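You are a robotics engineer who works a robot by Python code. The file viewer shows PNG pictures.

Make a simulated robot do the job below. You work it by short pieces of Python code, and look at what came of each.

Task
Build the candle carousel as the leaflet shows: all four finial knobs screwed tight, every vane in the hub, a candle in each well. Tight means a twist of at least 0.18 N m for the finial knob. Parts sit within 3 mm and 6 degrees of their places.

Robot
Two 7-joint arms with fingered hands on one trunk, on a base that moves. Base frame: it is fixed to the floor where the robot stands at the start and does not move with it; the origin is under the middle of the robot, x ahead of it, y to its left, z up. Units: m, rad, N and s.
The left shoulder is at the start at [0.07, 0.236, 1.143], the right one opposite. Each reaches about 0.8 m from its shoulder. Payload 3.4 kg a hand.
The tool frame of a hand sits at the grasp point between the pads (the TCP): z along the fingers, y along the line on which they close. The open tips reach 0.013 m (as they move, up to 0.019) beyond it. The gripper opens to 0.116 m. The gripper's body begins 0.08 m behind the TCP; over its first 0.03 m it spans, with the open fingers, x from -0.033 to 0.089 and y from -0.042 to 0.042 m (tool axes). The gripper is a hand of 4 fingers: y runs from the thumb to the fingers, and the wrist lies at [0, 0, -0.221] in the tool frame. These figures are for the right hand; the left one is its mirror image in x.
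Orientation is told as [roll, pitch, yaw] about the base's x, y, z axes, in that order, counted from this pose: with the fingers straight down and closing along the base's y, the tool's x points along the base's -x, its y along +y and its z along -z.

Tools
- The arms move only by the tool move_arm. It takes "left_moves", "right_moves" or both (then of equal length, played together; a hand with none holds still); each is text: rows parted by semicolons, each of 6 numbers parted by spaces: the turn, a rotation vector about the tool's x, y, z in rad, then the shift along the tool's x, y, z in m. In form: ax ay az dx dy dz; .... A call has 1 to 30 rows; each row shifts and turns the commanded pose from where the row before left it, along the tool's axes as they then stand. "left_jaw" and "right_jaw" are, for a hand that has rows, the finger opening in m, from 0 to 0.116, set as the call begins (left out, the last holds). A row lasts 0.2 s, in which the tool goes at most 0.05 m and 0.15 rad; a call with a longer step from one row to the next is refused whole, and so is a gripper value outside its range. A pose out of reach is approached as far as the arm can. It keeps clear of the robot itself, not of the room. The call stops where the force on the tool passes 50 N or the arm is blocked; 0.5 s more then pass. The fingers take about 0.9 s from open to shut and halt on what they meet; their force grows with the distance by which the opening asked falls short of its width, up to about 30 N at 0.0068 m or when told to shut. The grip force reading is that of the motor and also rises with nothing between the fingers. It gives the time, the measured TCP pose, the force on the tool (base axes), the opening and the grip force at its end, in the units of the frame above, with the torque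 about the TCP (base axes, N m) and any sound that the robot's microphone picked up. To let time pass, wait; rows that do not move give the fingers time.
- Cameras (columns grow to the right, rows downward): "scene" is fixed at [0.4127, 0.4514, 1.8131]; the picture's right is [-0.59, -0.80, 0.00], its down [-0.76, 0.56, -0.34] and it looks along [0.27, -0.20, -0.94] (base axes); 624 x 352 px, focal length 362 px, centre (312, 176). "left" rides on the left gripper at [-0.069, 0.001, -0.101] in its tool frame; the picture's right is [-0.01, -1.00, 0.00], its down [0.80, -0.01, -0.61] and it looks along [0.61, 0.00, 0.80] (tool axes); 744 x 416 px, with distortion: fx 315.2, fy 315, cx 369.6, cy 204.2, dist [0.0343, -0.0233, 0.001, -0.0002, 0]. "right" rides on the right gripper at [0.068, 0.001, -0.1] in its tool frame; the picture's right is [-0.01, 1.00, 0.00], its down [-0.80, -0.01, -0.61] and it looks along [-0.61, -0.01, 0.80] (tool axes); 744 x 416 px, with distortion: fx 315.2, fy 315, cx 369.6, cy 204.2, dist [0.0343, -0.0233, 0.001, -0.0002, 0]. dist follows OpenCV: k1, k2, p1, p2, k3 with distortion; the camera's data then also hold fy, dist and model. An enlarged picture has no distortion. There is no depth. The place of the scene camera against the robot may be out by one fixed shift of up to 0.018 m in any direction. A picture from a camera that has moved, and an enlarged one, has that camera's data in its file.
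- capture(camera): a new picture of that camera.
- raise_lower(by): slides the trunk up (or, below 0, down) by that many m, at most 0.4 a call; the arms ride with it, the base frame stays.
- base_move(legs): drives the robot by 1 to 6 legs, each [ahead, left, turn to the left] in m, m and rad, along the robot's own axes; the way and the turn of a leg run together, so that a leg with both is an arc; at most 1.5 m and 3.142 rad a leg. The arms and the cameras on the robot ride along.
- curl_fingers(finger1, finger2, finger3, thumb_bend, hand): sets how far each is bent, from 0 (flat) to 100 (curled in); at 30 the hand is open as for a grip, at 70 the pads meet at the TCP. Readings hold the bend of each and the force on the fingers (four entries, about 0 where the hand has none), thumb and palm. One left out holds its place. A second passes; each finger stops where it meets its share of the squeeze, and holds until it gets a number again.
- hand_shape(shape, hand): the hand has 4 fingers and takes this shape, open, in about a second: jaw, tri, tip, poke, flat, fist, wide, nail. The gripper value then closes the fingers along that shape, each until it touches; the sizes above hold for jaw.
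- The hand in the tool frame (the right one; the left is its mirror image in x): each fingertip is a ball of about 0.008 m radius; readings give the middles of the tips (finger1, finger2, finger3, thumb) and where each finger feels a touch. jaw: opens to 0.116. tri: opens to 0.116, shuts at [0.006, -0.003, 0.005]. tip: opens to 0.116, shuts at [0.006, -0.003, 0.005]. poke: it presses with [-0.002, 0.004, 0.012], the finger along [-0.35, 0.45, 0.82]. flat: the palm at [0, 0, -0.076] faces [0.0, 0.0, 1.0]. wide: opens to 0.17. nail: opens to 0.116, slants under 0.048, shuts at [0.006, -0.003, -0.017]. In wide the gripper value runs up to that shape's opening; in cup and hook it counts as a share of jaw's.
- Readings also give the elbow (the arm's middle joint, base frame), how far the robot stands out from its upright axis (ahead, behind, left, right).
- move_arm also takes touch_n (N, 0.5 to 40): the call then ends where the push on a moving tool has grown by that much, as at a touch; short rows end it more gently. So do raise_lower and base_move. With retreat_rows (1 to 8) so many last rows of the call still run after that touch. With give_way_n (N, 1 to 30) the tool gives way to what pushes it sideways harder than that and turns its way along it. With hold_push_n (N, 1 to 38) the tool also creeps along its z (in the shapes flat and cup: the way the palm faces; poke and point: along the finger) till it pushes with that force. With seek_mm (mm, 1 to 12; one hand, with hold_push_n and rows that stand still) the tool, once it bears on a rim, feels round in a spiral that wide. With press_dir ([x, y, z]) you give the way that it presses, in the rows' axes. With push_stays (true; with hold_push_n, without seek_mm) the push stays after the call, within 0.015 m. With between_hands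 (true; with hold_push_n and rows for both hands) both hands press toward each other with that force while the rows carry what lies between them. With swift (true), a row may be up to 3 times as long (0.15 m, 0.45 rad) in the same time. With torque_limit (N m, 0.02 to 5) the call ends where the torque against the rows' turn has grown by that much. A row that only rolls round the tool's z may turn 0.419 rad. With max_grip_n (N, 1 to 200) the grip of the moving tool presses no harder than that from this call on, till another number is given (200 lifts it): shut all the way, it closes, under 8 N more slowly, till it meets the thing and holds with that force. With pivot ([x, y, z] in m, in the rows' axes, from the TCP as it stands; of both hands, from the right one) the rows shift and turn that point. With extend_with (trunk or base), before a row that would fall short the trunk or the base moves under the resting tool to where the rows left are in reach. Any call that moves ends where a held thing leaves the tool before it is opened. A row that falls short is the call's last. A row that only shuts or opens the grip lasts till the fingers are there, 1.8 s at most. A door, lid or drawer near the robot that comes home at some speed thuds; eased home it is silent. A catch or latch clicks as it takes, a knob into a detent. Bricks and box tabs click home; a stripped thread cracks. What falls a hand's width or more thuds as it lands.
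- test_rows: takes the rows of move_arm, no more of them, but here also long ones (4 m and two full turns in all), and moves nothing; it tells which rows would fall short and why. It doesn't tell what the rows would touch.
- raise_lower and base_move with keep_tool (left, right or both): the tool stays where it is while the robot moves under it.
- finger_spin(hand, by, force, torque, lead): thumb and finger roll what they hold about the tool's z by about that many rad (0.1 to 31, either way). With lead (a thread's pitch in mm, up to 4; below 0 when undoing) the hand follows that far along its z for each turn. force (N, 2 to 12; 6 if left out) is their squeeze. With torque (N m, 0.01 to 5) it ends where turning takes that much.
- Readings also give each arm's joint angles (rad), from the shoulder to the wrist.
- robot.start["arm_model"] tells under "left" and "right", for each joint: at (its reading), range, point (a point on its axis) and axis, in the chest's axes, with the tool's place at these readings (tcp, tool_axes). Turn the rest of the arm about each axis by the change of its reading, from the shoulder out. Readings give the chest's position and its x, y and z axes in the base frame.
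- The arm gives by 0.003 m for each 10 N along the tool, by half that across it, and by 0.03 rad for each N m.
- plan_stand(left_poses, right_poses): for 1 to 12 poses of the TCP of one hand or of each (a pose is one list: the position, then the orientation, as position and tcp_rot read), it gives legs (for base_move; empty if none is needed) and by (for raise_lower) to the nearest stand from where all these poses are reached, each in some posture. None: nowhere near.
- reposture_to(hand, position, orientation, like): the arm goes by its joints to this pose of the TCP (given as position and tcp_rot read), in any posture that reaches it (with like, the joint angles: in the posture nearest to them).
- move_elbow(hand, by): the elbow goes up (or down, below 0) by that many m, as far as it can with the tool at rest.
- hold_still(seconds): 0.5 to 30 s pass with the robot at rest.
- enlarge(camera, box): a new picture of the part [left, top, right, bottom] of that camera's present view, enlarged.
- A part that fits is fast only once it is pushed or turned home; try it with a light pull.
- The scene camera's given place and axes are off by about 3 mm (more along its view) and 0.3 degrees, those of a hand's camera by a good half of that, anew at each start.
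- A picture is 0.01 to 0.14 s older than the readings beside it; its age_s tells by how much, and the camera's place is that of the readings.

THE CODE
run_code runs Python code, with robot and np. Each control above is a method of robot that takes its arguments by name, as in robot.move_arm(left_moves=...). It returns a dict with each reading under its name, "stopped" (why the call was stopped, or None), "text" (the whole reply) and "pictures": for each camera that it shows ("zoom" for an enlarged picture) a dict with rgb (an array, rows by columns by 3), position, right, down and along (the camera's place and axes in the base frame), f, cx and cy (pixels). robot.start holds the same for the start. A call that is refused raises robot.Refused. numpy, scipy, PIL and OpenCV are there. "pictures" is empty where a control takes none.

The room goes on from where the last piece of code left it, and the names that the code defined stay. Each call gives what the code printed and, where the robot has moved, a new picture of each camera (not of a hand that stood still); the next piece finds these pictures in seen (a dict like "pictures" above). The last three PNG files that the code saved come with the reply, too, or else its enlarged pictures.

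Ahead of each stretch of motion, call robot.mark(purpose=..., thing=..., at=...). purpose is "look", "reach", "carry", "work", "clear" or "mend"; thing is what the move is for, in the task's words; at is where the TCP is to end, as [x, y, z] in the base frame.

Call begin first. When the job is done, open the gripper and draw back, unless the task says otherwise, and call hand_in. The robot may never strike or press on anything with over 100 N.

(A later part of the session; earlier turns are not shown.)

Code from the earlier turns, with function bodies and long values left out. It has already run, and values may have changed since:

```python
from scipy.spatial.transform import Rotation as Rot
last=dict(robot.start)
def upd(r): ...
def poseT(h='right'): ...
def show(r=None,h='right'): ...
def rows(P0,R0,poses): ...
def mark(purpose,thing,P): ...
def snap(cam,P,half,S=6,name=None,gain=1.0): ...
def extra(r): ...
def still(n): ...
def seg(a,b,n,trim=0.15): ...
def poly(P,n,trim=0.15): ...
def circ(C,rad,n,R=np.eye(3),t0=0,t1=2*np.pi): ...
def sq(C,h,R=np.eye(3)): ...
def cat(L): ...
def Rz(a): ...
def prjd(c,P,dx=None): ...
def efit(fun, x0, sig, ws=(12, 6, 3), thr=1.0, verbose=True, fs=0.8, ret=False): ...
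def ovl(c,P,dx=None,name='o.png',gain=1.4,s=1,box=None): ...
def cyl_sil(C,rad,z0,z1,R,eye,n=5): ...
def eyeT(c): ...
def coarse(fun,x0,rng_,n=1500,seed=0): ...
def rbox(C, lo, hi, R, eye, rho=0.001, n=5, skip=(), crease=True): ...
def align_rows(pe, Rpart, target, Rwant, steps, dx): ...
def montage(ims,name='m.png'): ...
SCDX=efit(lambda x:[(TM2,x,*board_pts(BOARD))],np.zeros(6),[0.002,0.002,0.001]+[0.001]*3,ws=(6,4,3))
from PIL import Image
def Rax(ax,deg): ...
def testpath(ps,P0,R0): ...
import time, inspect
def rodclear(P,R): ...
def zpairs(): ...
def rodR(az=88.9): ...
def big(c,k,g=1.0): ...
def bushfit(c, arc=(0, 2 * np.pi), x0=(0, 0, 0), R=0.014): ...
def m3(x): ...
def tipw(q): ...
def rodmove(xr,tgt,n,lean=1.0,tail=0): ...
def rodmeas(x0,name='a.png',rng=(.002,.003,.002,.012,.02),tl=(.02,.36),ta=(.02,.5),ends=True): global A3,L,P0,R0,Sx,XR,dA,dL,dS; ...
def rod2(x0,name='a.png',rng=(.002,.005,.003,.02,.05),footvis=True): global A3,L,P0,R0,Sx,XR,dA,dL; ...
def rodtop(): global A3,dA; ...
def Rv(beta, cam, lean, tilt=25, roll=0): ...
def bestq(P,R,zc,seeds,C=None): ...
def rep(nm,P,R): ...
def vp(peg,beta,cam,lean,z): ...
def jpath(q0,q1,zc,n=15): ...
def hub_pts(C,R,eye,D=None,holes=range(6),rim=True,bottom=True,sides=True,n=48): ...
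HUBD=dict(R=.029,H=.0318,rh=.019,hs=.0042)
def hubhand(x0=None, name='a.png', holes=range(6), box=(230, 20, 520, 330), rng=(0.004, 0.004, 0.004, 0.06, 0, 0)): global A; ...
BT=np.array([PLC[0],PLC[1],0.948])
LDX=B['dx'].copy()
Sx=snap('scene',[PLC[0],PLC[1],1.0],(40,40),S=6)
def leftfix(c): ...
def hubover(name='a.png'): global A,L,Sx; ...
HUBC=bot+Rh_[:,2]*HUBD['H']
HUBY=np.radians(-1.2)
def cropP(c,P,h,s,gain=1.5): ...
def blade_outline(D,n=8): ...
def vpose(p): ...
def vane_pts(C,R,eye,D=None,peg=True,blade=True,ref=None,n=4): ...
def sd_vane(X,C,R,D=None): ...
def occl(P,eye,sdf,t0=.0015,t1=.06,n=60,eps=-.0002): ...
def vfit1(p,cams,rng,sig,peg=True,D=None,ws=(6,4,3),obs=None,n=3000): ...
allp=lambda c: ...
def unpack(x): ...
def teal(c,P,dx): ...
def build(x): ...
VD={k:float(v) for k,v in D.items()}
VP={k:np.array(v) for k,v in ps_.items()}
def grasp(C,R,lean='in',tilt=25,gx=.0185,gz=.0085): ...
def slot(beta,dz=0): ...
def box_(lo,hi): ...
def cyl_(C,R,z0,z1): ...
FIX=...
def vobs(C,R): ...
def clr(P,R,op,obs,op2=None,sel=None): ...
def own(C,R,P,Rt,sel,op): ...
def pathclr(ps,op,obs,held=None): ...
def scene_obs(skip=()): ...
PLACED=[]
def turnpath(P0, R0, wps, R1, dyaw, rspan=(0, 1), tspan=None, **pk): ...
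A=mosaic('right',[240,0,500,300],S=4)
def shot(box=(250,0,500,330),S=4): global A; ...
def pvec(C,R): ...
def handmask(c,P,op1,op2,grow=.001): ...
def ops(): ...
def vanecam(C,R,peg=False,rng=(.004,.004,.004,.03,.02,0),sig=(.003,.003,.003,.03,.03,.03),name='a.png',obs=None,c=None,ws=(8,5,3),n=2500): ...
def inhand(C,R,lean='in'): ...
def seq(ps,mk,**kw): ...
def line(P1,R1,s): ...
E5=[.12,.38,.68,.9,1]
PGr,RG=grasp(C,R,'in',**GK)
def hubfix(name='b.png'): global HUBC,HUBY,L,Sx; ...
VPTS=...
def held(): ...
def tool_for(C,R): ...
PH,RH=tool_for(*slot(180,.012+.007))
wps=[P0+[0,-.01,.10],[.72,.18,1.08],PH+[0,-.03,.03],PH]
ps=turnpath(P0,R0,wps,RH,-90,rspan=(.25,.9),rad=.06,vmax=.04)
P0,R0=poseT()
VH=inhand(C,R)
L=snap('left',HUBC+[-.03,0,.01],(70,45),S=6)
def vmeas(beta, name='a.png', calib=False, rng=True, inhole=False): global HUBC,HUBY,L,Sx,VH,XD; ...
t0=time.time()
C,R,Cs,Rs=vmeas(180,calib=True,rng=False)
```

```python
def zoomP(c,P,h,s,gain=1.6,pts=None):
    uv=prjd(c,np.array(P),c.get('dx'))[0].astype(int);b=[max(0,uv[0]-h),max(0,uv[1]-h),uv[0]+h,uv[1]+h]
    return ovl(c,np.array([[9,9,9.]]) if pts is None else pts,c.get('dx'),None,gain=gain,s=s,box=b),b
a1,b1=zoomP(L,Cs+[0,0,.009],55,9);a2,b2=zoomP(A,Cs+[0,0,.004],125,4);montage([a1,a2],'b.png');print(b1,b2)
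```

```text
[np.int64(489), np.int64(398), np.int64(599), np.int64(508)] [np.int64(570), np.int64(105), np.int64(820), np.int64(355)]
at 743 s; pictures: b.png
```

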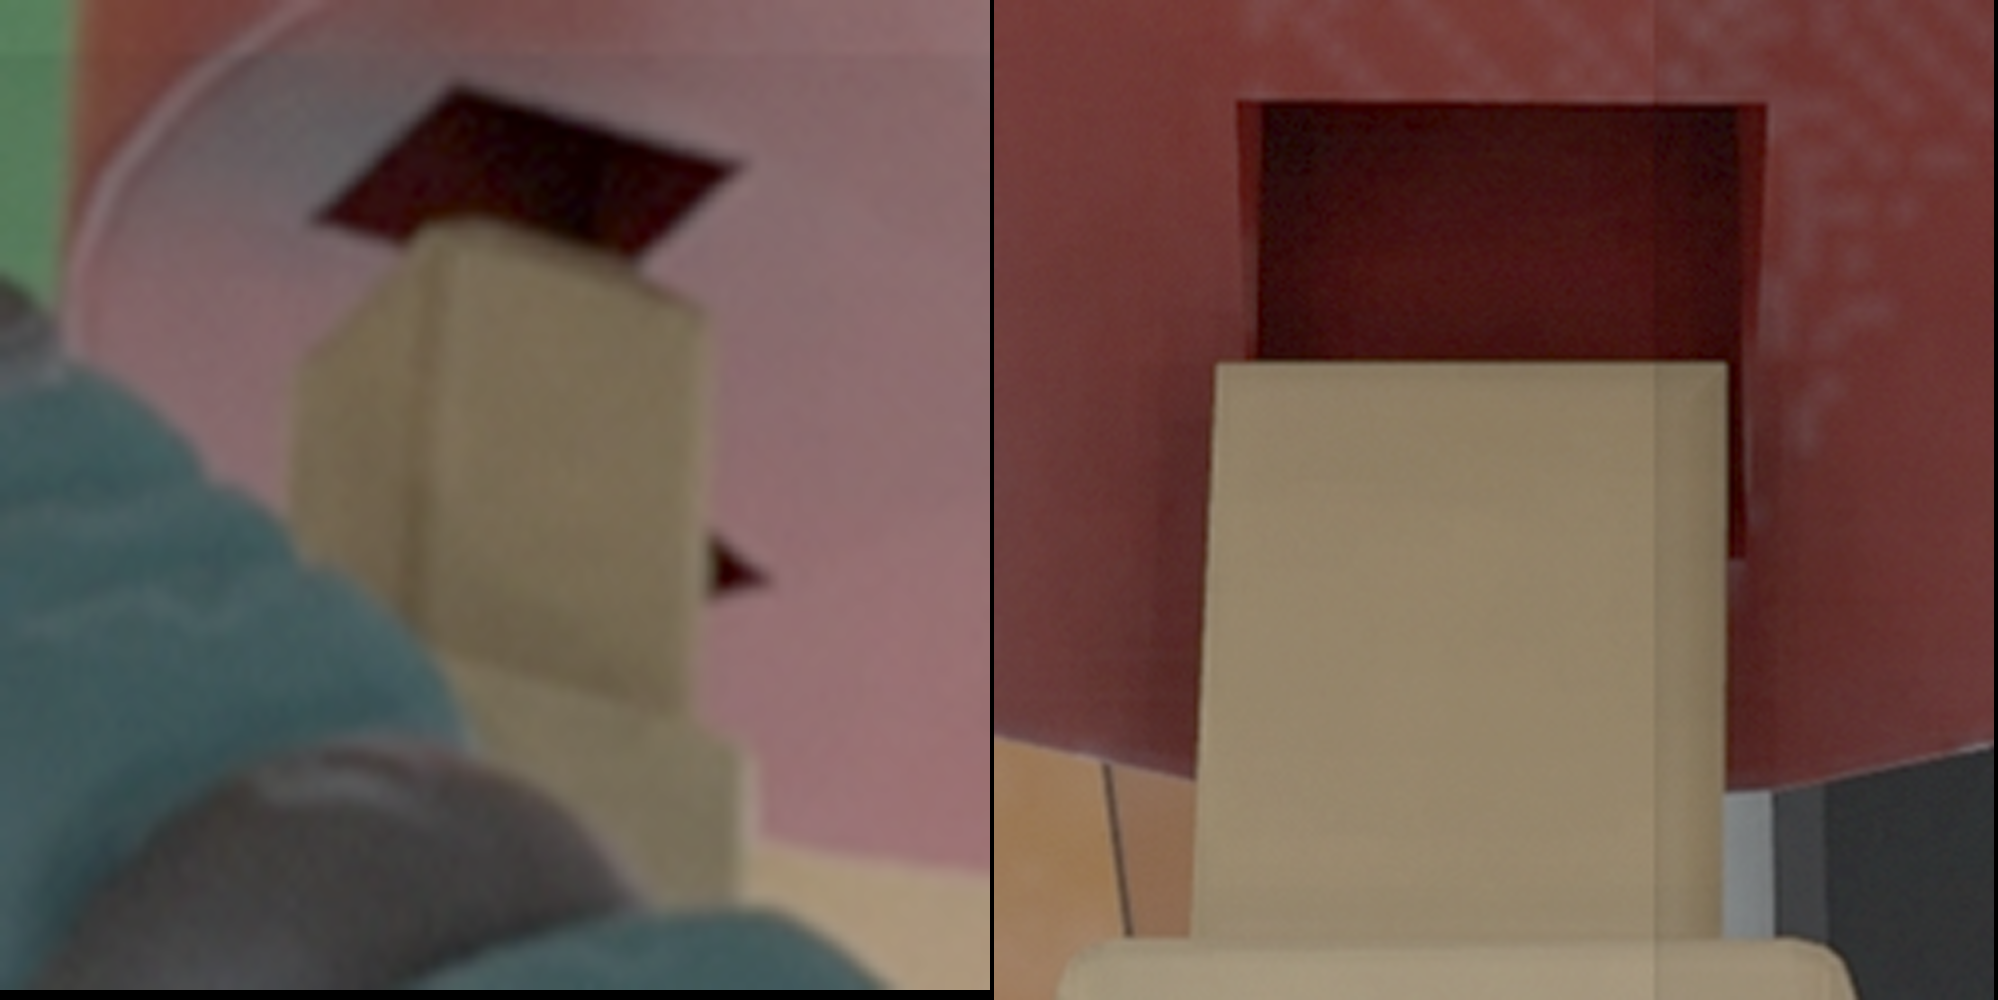

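```python
for k in('xi','xo','x0','x1'): VD[k]-=.0005
VD.update(ph=.00398,pl=.012,ch=.0012);VD0=dict(VD)
for k in VP:
    C_,R_=vpose(VP[k]);VP[k][:3]=C_+R_[:,0]*.0005
VH=(VH[0]+VH[1][:,0]*.0005,VH[1]);GK=dict(tilt=28,gx=.0195,gz=.009)
def vane_pts(C,R,eye,D=None,peg=True,blade=True,ref=None,n=4):
    D=D or VD;C0,R0=ref or (C,R);el=R0.T@(eye-C0);I=np.eye(3);Z=np.zeros(3)
    P,T=rbox(Z,[D['xi'],-D['wr'],0],[D['xo'],D['wr'],D['h']],I,el,rho=.0008,n=n);L=[(P,T)]
    if peg:
        h=D['ph'];L.append(rbox(Z,[-h,-h,-D['pl']],[h,h,0],I,el,rho=.00005,n=n,crease=False,skip=[(a,b,c) for a in(0,1) for b in(1,-1) for c in(1,-1)]))
        for ax in(0,1):
            for s in(1,-1):
                if el[ax]*s>.006:
                    low=el[2]+.012<el[ax]*s-.004;w=h-D['ch']*low;p=np.zeros(3);p[ax]=s*w;p[2]=-D['pl']-D['ch']*low;a=p.copy();b=p.copy();a[1-ax]=-w;b[1-ax]=w;L.append(seg(a,b,n))
    if blade:
        Q,U,N=blade_outline(D);Rb=Rax([1,0,0],np.degrees(D['pit']));Q0,_,N0=blade_outline(VD0);eb=Rax([1,0,0],np.degrees(VD0['pit'])).T@(el-[0,0,VD0['zc']]);face=((eb[:2]-Q0)*N0).sum(1)/np.linalg.norm(eb)>0.25
        z=np.ones((len(Q),1))*D['th']/2*np.sign(eb[2]);U3=np.c_[U,0*z]@Rb.T
        L.append((np.c_[Q,z]@Rb.T+[0,0,D['zc']],U3));L.append(((np.c_[Q,-z]@Rb.T+[0,0,D['zc']])[face],U3[face]))
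    P,T=cat(L);return C+P@R.T,T@R.T
C,R,Cs,Rs=vmeas(180,calib=True,rng=False)
P,T=vane_pts(C,R,eyeT(L),n=6,blade=False);a1,b1=zoomP(L,Cs+[0,0,.009],55,9,pts=P);P,T=vane_pts(C,R,eyeT(A),n=6,blade=False);a2,b2=zoomP(A,Cs+[0,0,.004],125,4,pts=P);montage([a1,a2],'b.png')
```

```text
efit n 70 inl 56 med 0.37
vane [0.7191 0.3618 1.0298] [177.5   1.3   0.6] sd [0.12 0.02 0.12 1.12 2.3  2.67]
efit n 328 inl 212 med 0.6
calib [-0.12  0.08  0.93] [0.16 0.03 0.16]
pinch point in vane mm [20.23  1.23  8.38] pinch axis [ 0.006  1.    -0.019] tilt 29.5
peg end - hole (radial, tangential, up) mm [ 0.9  -0.42  5.55] turn deg [0.89 0.73 1.13] hub yaw -3.47 hub tilt [ 0.18 -0.12] dx [ 0.3 -0.5  0. ]
at 743 s; pictures: b.png
```

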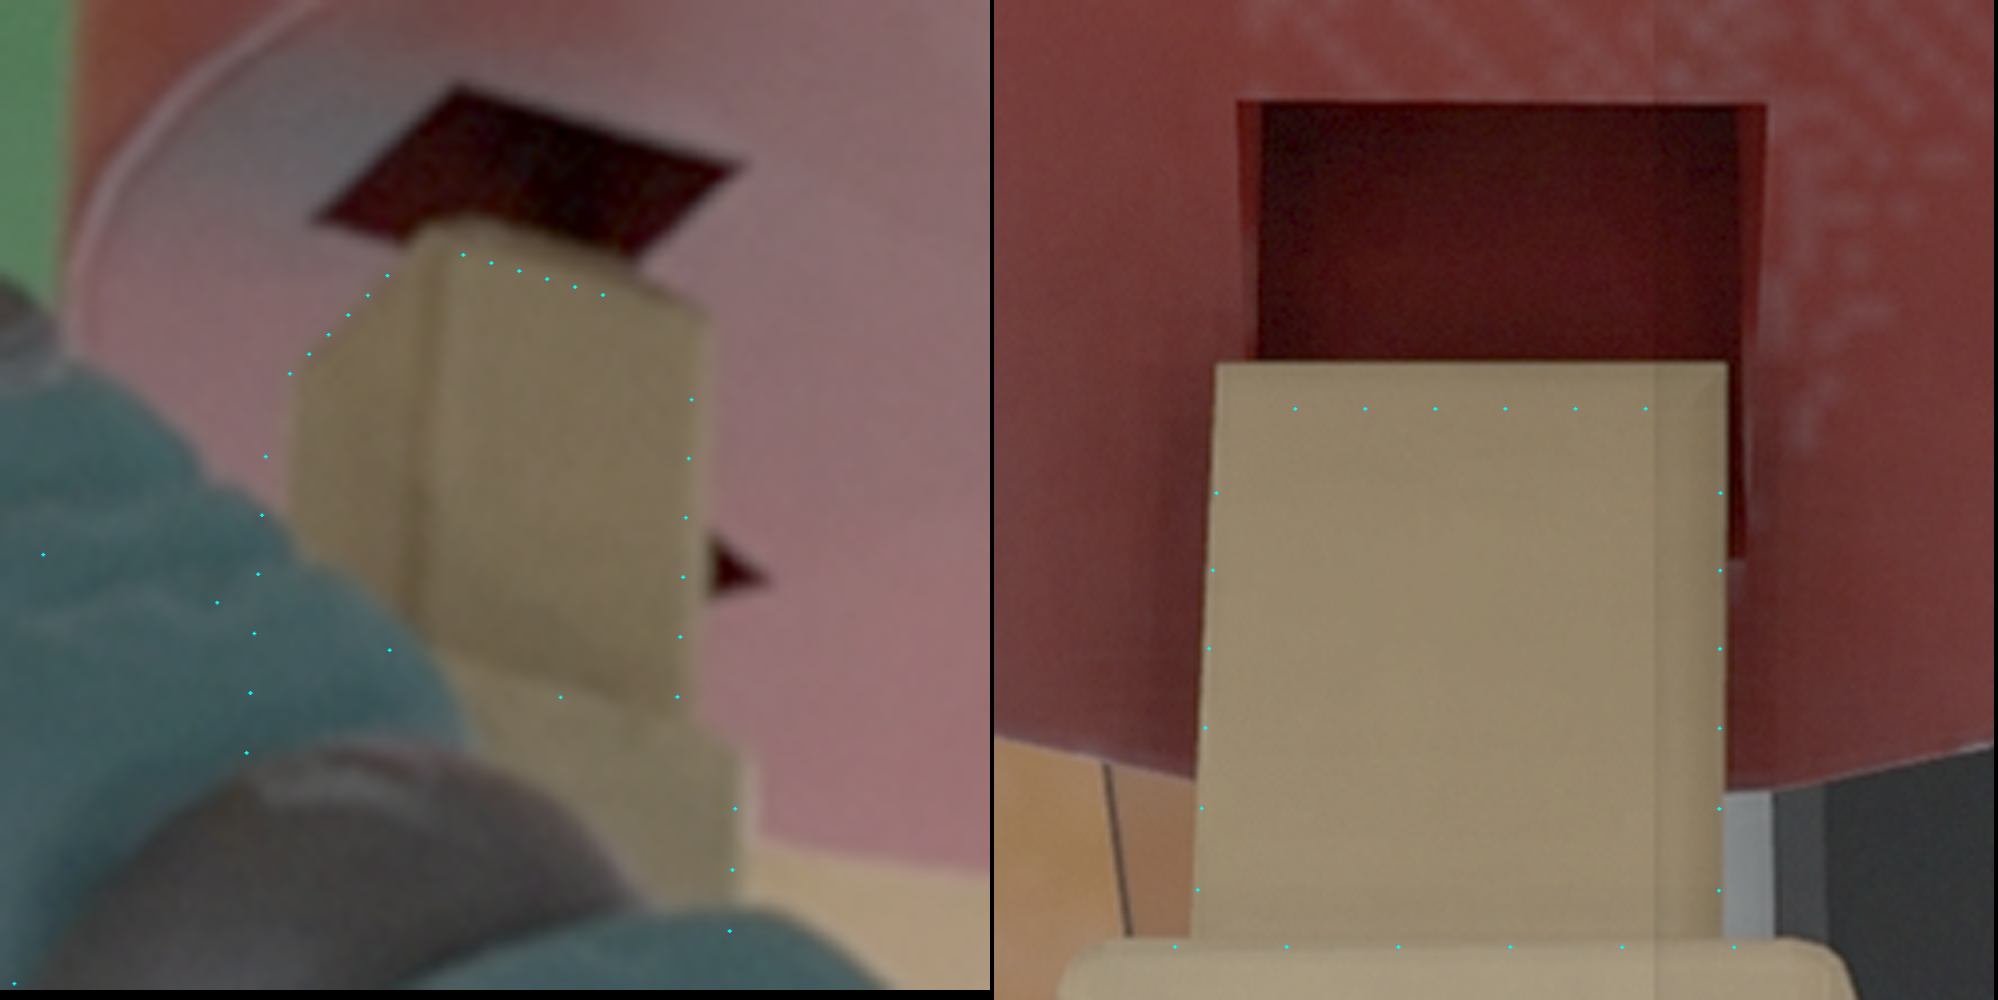

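```python
VD.update(ph=.004,pl=.0128);VD0=dict(VD)
VPTS[26:34,2]=np.where(VPTS[26:34,2]<0,-.014,0)
def vins(C,R,Cs,Rs,steps,lead=-0.5):
    # steps: (share of the correction, height of the peg's shoulder over the hub's top)
    Rw=Rs@Rax([0,1,0],lead);P0,R0,ps=align_rows(C-R[:,2]*VD['pl'],R,Cs,Rw,steps,A['dx']);return ps
ps=vins(C,R,Cs,Rs,[(.6,.0039),(1,.0028),(1,.0016),(1,.0003),(1,-.0012),(1,-.003)])
seq(ps,('carry','vane'),touch_n=3)
C,R,Cs,Rs=vmeas(180,inhole=True)
```

```text
right uvz [0.6854 0.3628 1.0426] rpy [ -1.3 -29.6 176.7] w 0.0067 gf 10.0 F [0.  0.  0.4] M [-0.02, -0.02, 0.04] ff [8.9, 0.0, 0.1, 0.0, 9.0, 0.0] q [ 1.91  0.04 -1.87  1.36 -0.67  1.52 -0.35] zc 1.2007 t 744.9 stop None
  >> right_touch: [[0.0192, 0.0056, 0.0041], -, -, [0.0185, -0.0067, 0.0042]]
efit n 51 inl 39 med 0.4
vane [0.7206 0.3625 1.022 ] [176.6   0.   -0. ] sd [0.23 0.05 0.19 0.93 2.88 5.23]
efit n 303 inl 196 med 0.56
pinch point in vane mm [20.64  1.22  8.12] pinch axis [ 0.006  1.    -0.02 ] tilt 29.5
peg end - hole (radial, tangential, up) mm [ 0.21 -0.19 -2.97] turn deg [-0.   -0.15  0.34] hub yaw -3.71 hub tilt [0.11 0.  ] dx [-1.3 -1.5 -0.4]
at 745 s; pictures: scene, right
```

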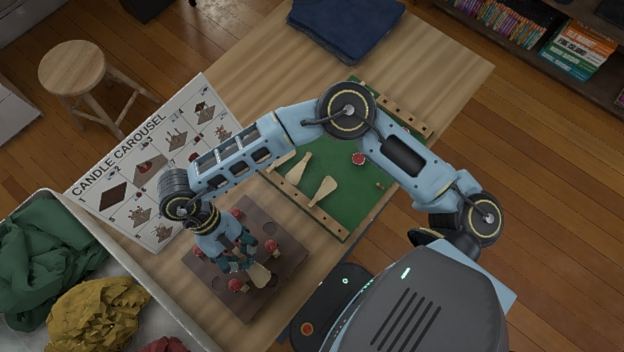

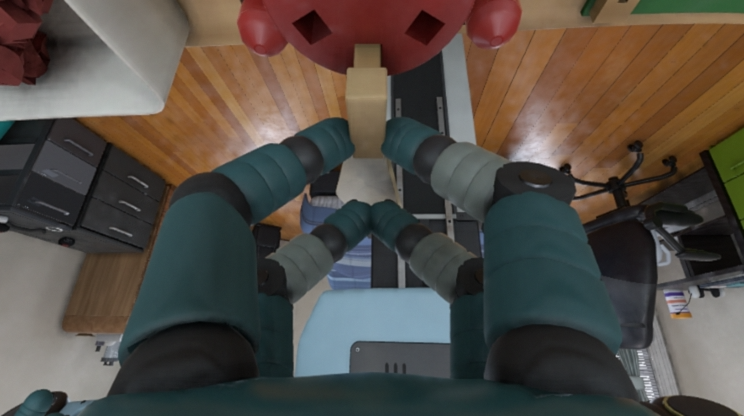

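```python
ps=vins(C,R,Cs,Rs,[(.5,-.005),(1,-.008),(1,-.0105),(1,-.012),(1,-.013),(1,-.0138)],lead=0)
seq(ps,('work','vane'),touch_n=3)
C,R,Cs,Rs=vmeas(180,inhole=True,name='b.png')
```

```text
right uvz [0.6875 0.3631 1.0317] rpy [ -1.1 -29.6 176.2] w 0.0067 gf 9.9 F [ 0.3 -0.1 -0.9] M [0.03, -0.01, -0.02] ff [9.1, 0.1, 0.0, 0.0, 9.0, 0.1] q [ 1.9   0.04 -1.88  1.37 -0.68  1.5  -0.35] zc 1.2007 t 746.3 stop None
  >> right_touch: [[0.0191, 0.0051, 0.0045], -, -, [0.0178, -0.0074, 0.0041]]
efit n 50 inl 44 med 0.36
vane [0.7203 0.3614 1.0126] [176.    0.6   0.2] sd [0.21 0.05 0.2  0.93 3.46 5.28]
efit n 251 inl 176 med 0.58
pinch point in vane mm [20.82  1.23  8.07] pinch axis [ 0.007  1.    -0.021] tilt 29.8
peg end - hole (radial, tangential, up) mm [ -0.19  -0.26 -12.95] turn deg [-0.32  0.09 -0.22] hub yaw -3.81 hub tilt [-0.32 -0.02] dx [-0.6 -0.4 -0.9]
at 746 s; pictures: scene, right
```

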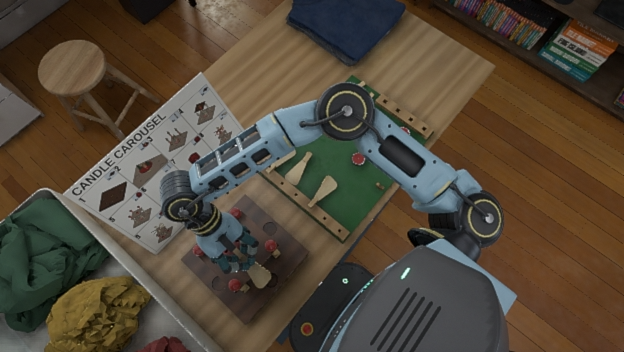

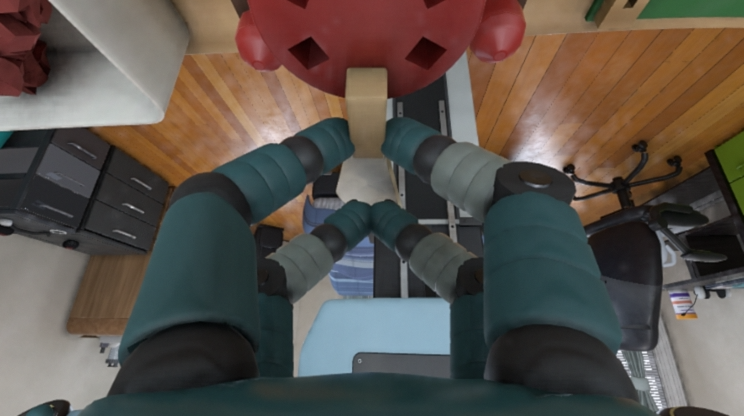

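```python
PLACED.append(180)
def to_vane(k,dyaw,wps,hov=.025,op=.024,lean='in',gk=None,go_=True,rspan=(.12,.9),tspan=None,minc=8,pose=None,**pk):
    global PGr,RG
    PGr,RG=pose or grasp(*vpose(VP[k]),lean,**(gk or GK));P0,R0=poseT()
    pre=[(P0,R0)]*2+[(P0+[0,0,z],R0) for z in(.003,.011,.024)]
    ps=turnpath(pre[-1][0],R0,wps(P0)+[PGr+[0,0,hov]],RG,dyaw,rspan=rspan,tspan=tspan,**dict(dict(rad=.05,vmax=.042),**pk))
    c=pathclr(ps,op,scene_obs());print(len(ps),c);t=testpath(pre+ps,P0,R0) if len(pre+ps)<=30 else testpath((pre+ps)[-30:],P0,R0);print(t.split('\n')[0])
    if not go_: return pre,ps
    assert min(x[1] for x in c)>minc and 'every row is in reach' in t
    mark('clear','vane',pre[-1][0]);r=upd(robot.move_arm(right_moves=rows(P0,R0,pre),right_jaw=op,max_grip_n=200));show();extra(r)
    mark('reach','vane',ps[-1][0]);r=upd(robot.move_arm(right_moves=rows(*pre[-1],ps),**({'swift':True} if pk.get('wmax',0)>.15 else {})));show();extra(r)
to_vane('r1',90,lambda P:[P+[0,0,.05],[.69,.20,1.06],[.69,.115,.92]])
hubfix()
shot();C,R=vanecam(*vpose(VP['r1']),obs=FIX['vrack']);inhand(C,R)
```

```text
19 [('v180', 20.5), ('v180', 29.8), ('v180', 32.3), ('v180', 35.0), ('v180', 47.6), ('hub', 61.6), ('hub', 77.4), ('knob3', 87.5), ('knob3', 88.7), ('hub', 81.1), ('hub', 68.4), ('hub', 63.1), ('knob3', 64.1), ('knob3', 48.2), ('knob3', 41.1), ('knob3', 43.3), ('r1', 33.1), ('r1', 21.4), ('r1', 17.7)]
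every row is in reach
right uvz [0.6868 0.3639 1.0556] rpy [ -1.3 -29.6 176.2] w 0.0255 gf 0.1 F [-1.1  1.   0.3] M [0.01, 0.01, -0.01] ff [0.0, 0.1, 0.0, 0.0, 0.1, 0.0] q [ 1.92  0.05 -1.86  1.35 -0.66  1.54 -0.33] zc 1.2007 t 748.5 stop None
right uvz [0.69   0.1044 0.8493] rpy [ -0.9 -26.6 -90.1] w 0.0256 gf 0.2 F [ 0.7  0.7 -1. ] M [-0.01, -0.02, 0.0] ff [0.0, 0.1, 0.1, 0.0, 0.0, 0.1] q [ 1.72  0.49 -2.23  2.03 -1.73  1.45 -1.6 ] zc 1.1997 t 752.8 stop None
efit n 226 inl 157 med 0.64
hub [0.738  0.3595 1.012 ] -4.56
efit n 72 inl 62 med 0.24
vane [0.6908 0.1407 0.8061] [-90.2   2.1  -0.1] sd [0.26 0.04 0.35 0.82 2.35 4.32]
pinch point in vane mm [20.63 -0.35 32.97] pinch axis [ 0.004  1.    -0.014] tilt 28.7
at 753 s; pictures: scene, right, b.png, a.png
```

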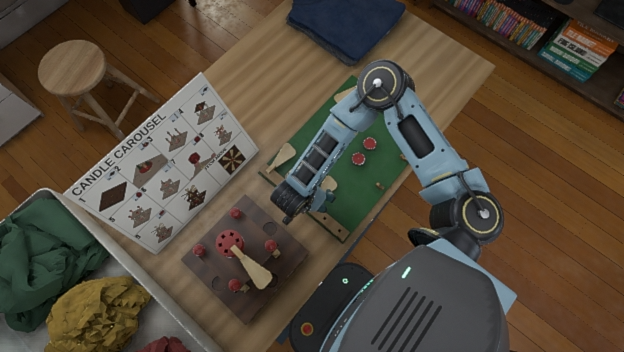

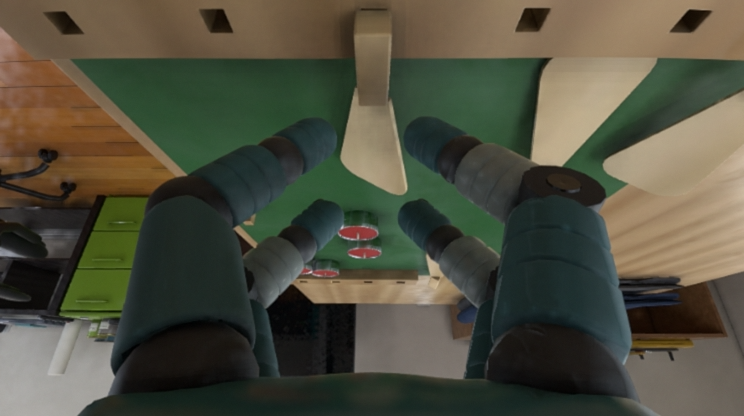

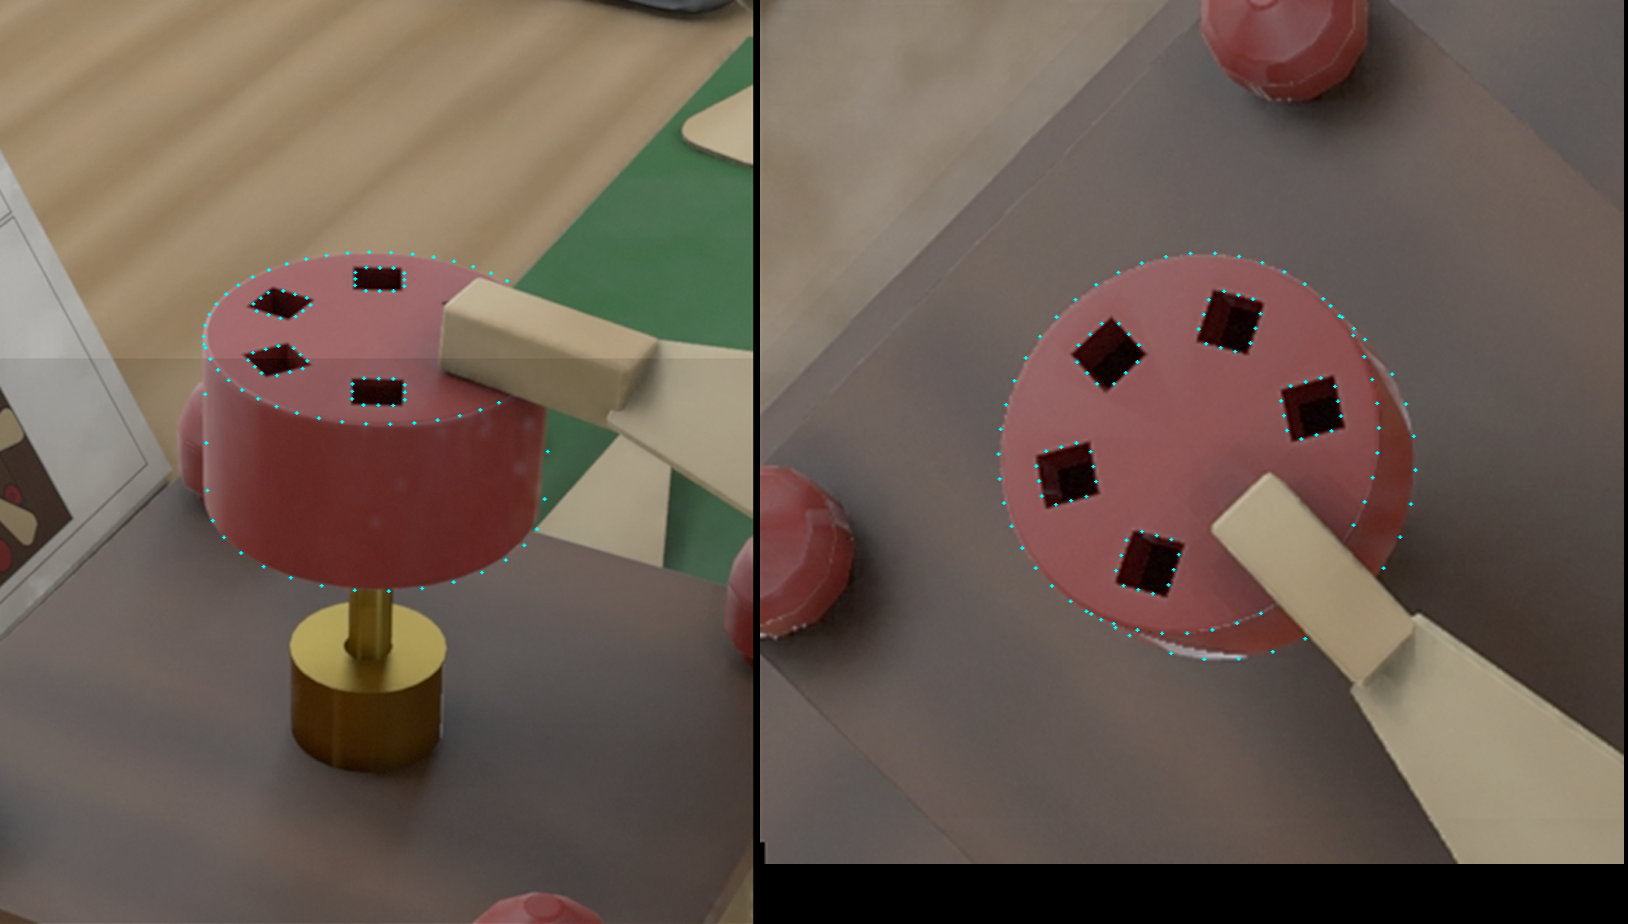

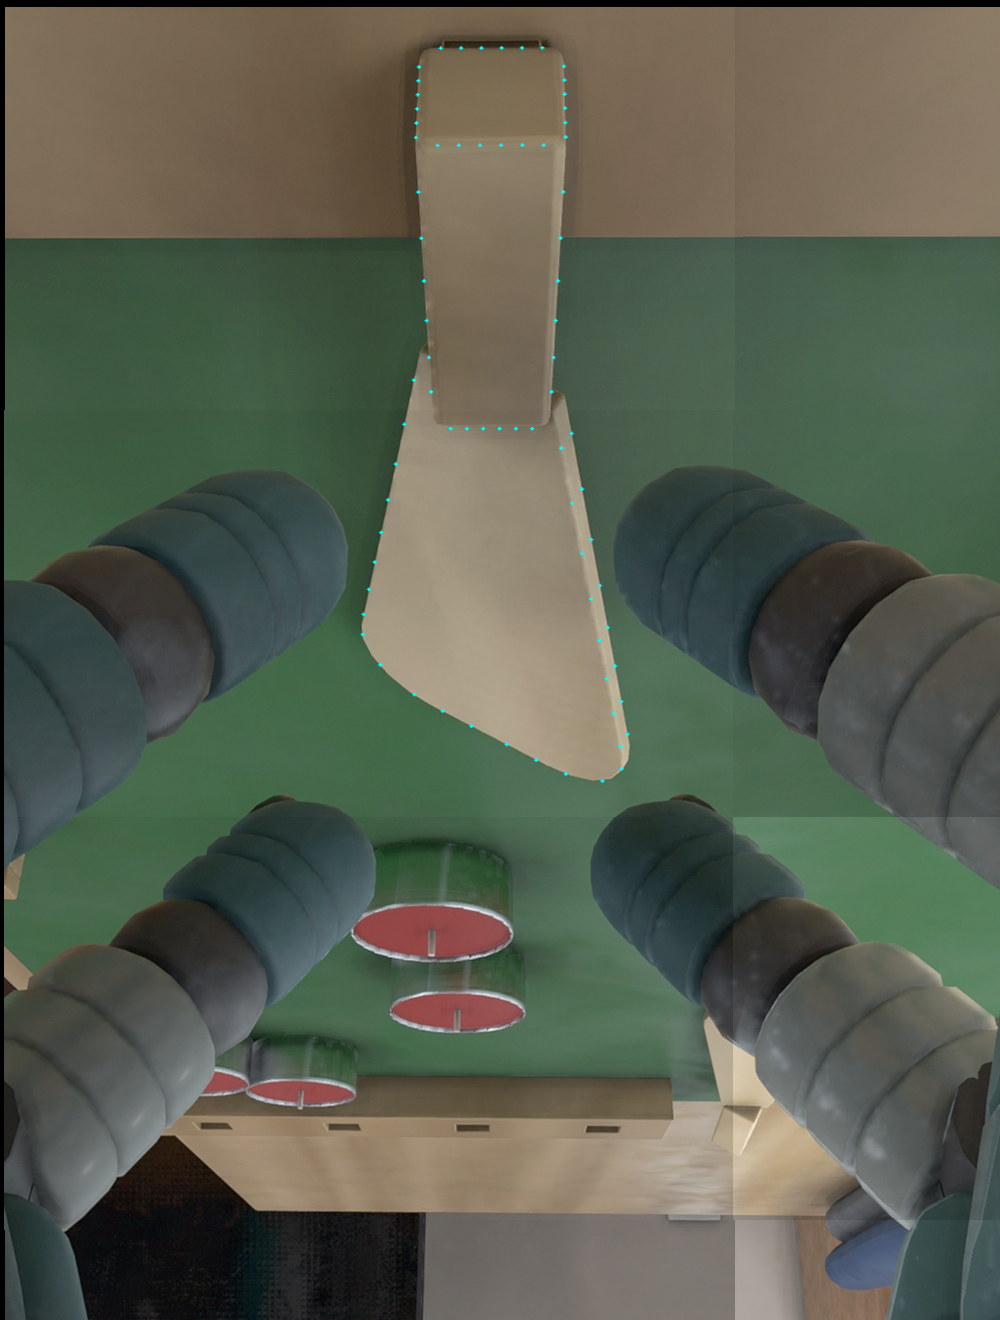

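```python
def pick(C,R,obs,gk=None,n=10):
    global VH
    PGr,RG=grasp(C,R,'in',**(gk or GK));seq(line(PGr,RG,E5),('reach','vane'))
    shot();C,R=vanecam(C,R,obs=obs,rng=(.003,.003,.003,.02,.01,0),name=None);inhand(C,R);P0,R0=poseT();G=R.T@(P0+R0@[.019,.0011,.0045]-C)
    assert .0165<G[0]<.022 and abs(G[1])<.002 and .0065<G[2]<.0103,G
    mark('reach','vane',P0);r=upd(robot.move_arm(right_moves=still(4),right_jaw=0,max_grip_n=n))
    if last['right_finger forces'][0]<.7*n: r=upd(robot.hold_still(seconds=.5))
    show();extra(r);assert min(last['right_finger forces'][0],last['right_finger forces'][4])>.6*n
    shot();C,R=vanecam(C,R,obs=obs,rng=(.001,.001,.001,.02,.02,0));VH=inhand(C,R);return C,R
C,R=pick(C,R,FIX['vrack'])
def carry(k,beta,dyaw,wps,R,gap=.006,lift=(.002,.006,.012,.02,.032),creep=2.5,go_=True,minc=5,rspan=(.15,.9),tspan=None,**pk):
    global PH,RH
    P0,R0=poseT();Cs,Rs=slot(beta,.014+gap);Rs=Rs@Rax([0,1,0],0);PH,RH=tool_for(Cs,Rs)
    G=PH+RH@[.019,0,.0045];Q_=Rax(Rs[:,1],-creep);PH,RH=G+Q_@(PH-G),Q_@RH
    pre=[(P0+R[:,2]*z,R0) for z in lift]
    ps=turnpath(pre[-1][0],R0,wps(pre[-1][0],PH)+[PH],RH,dyaw,rspan=rspan,tspan=tspan,**dict(dict(rad=.06,vmax=.042),**pk))
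    c=pathclr(ps,.008,scene_obs([k]),held());print(len(ps),c);t=testpath((pre+ps)[-30:],P0,R0);print(t.split('\n')[0])
    if not go_: return pre,ps
    assert min(min(x[1],x[3]) for x in c[:-1])>minc and 'every row is in reach' in t
    mark('carry','vane',PH);VP.pop(k,None);kw={'swift':True} if pk.get('wmax',0)>.15 else {}
    if len(pre+ps)<=30: r=upd(robot.move_arm(right_moves=rows(P0,R0,pre+ps),**kw))
    else:
        r=upd(robot.move_arm(right_moves=rows(P0,R0,pre)));assert not r['stopped'];r=upd(robot.move_arm(right_moves=rows(*pre[-1],ps),**kw))
    show();extra(r);assert not r['stopped']
W240=lambda P,H:[P+[0,-.012,.09],[.685,.16,1.07],H+[0,-.02,.035]]
carry('r1',240,-34,W240,R,go_=False);
```

```text
right uvz [0.692  0.1046 0.8249] rpy [ -0.1 -26.1 -90.1] w 0.0256 gf 0.1 F [-0.5 -0.5 -0.1] M [0.0, 0.03, -0.01] ff [0.0, 0.0, 0.0, 0.0, 0.1, 0.0] q [ 1.67  0.47 -2.26  1.99 -1.78  1.4  -1.58] zc 1.1997 t 754.3 stop None
efit n 68 inl 58 med 0.36
vane [0.6923 0.1404 0.8061] [-90.    1.8  -0.3] sd [0.25 0.05 0.25 0.92 1.8  4.49]
pinch point in vane mm [20.26  0.73  8.77] pinch axis [-0.002  1.     0.002] tilt 28.0
right uvz [0.6919 0.1045 0.8248] rpy [ -0.1 -26.1 -90.1] w 0.0079 gf 9.8 F [ 0.3 -0.5  0.2] M [0.03, 0.0, -0.02] ff [8.1, 0.0, 0.1, 0.0, 8.1, 0.1] q [ 1.67  0.47 -2.26  1.99 -1.78  1.4  -1.58] zc 1.1997 t 756.1 stop None
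  >> right_mean force: [-0.03, -0.07, 0.11]
  >> right_touch: [[0.0178, 0.0061, 0.0038], -, -, [0.0176, -0.0055, 0.0047]]
efit n 52 inl 36 med 0.46
vane [0.6926 0.1413 0.8073] [-89.6   2.9  -0.8] sd [0.3  0.06 0.25 1.32 3.73 7.12]
pinch point in vane mm [21.06  0.08  7.89] pinch axis [0.005 1.    0.011] tilt 29.1
13 [('vrack', 38.9, 'vrack', 27.1), ('plate', 53.6, 'vrack', 45.3), ('knob3', 59.3, 'vrack', 75.7), ('knob3', 72.4, 'vrack', 114.2), ('knob3', 91.6, 'plate', 131.8), ('hub', 92.9, 'knob3', 118.6), ('hub', 97.5, 'knob3', 108.4), ('v180', 97.8, 'knob3', 98.5), ('v180', 96.1, 'hub', 73.5), ('hub', 67.6, 'hub', 43.5), ('v180', 42.9, 'hub', 23.0), ('v180', 24.8, 'v180', 9.4), ('v180', 18.9, 'hub', 4.7)]
every row is in reach
at 756 s; pictures: scene, right, a.png
```

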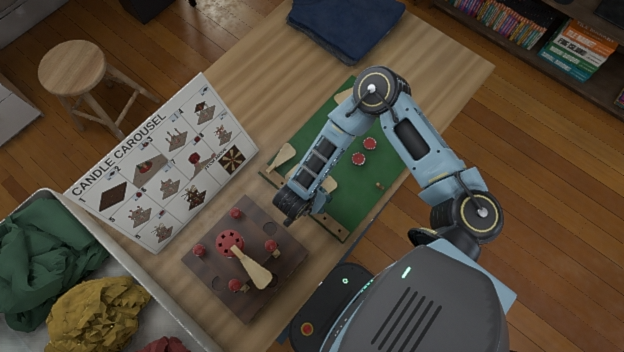

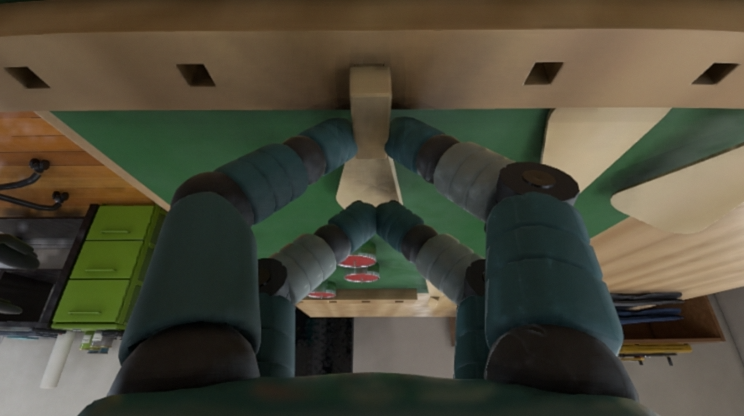

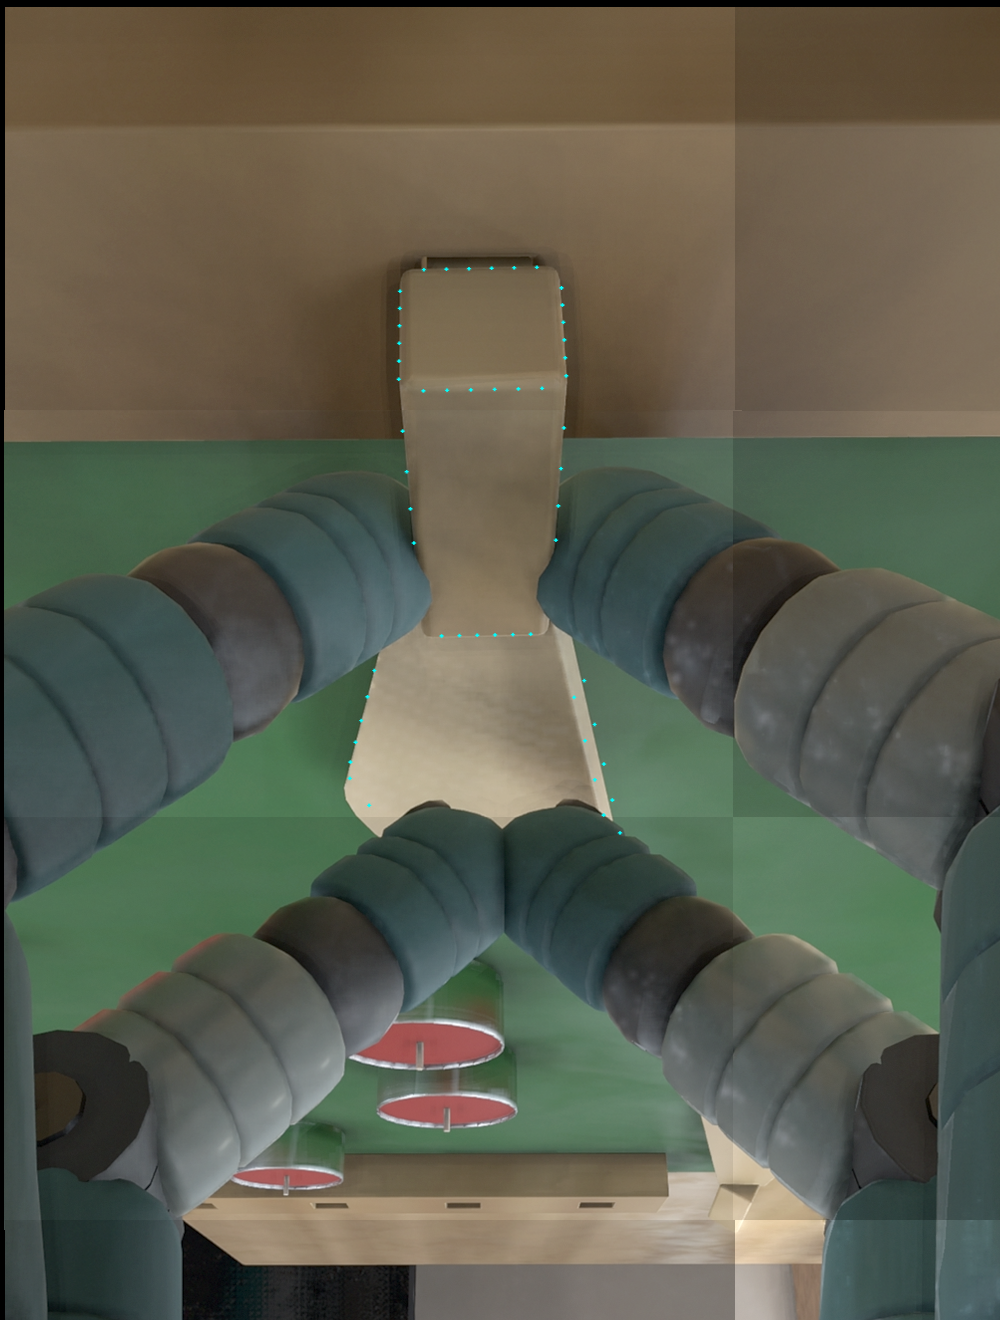

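```python
W240=lambda P,H:[P+[0,-.012,.09],[.69,.17,1.07],H+[-.005,-.012,.035]]
carry('r1',240,-34,W240,np.eye(3),creep=1.5,vmax=.036,gap=.0065)
C,R,Cs,Rs=vmeas(240)
```

```text
15 [('vrack', 37.2, 'vrack', 25.6), ('plate', 50.0, 'vrack', 39.1), ('knob3', 55.1, 'vrack', 61.6), ('knob3', 62.4, 'vrack', 92.9), ('knob3', 76.1, 'vrack', 125.7), ('hub', 88.3, 'knob3', 125.8), ('hub', 88.0, 'knob3', 112.8), ('hub', 92.9, 'knob3', 104.1), ('v180', 96.2, 'knob3', 96.9), ('v180', 96.0, 'hub', 81.3), ('hub', 79.5, 'hub', 55.2), ('v180', 57.8, 'hub', 34.8), ('v180', 35.9, 'v180', 17.0), ('v180', 23.4, 'v180', 7.4), ('v180', 19.3, 'hub', 5.6)]
every row is in reach
right uvz [0.7058 0.3137 1.0533] rpy [   0.8  -30.1 -125.2] w 0.0076 gf 10.3 F [-0.1  0.4  0.5] M [-0.01, 0.03, -0.01] ff [8.5, 0.0, 0.0, 0.1, 8.5, 0.1] q [ 2.02 -0.16 -1.96  1.26 -0.86  1.83 -1.28] zc 1.201 t 760.6 stop None
  >> right_touch: [[0.0188, 0.0069, 0.0039], -, -, [0.017, -0.0064, 0.0048]]
efit n 71 inl 56 med 0.41
vane [0.7258 0.342  1.0302] [-125.    -0.    -0.4] sd [0.15 0.02 0.15 1.2  2.4  2.68]
efit n 303 inl 193 med 0.59
pinch point in vane mm [20.67 -0.13  7.73] pinch axis [-0.003  1.     0.019] tilt 29.9
peg end - hole (radial, tangential, up) mm [ 2.28 -0.47  7.81] turn deg [-0.61 -0.8  -0.07] hub yaw -4.87 hub tilt [ 0.21 -0.38] dx [-0.3  0.3  2.2]
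at 761 s; pictures: scene, right
```

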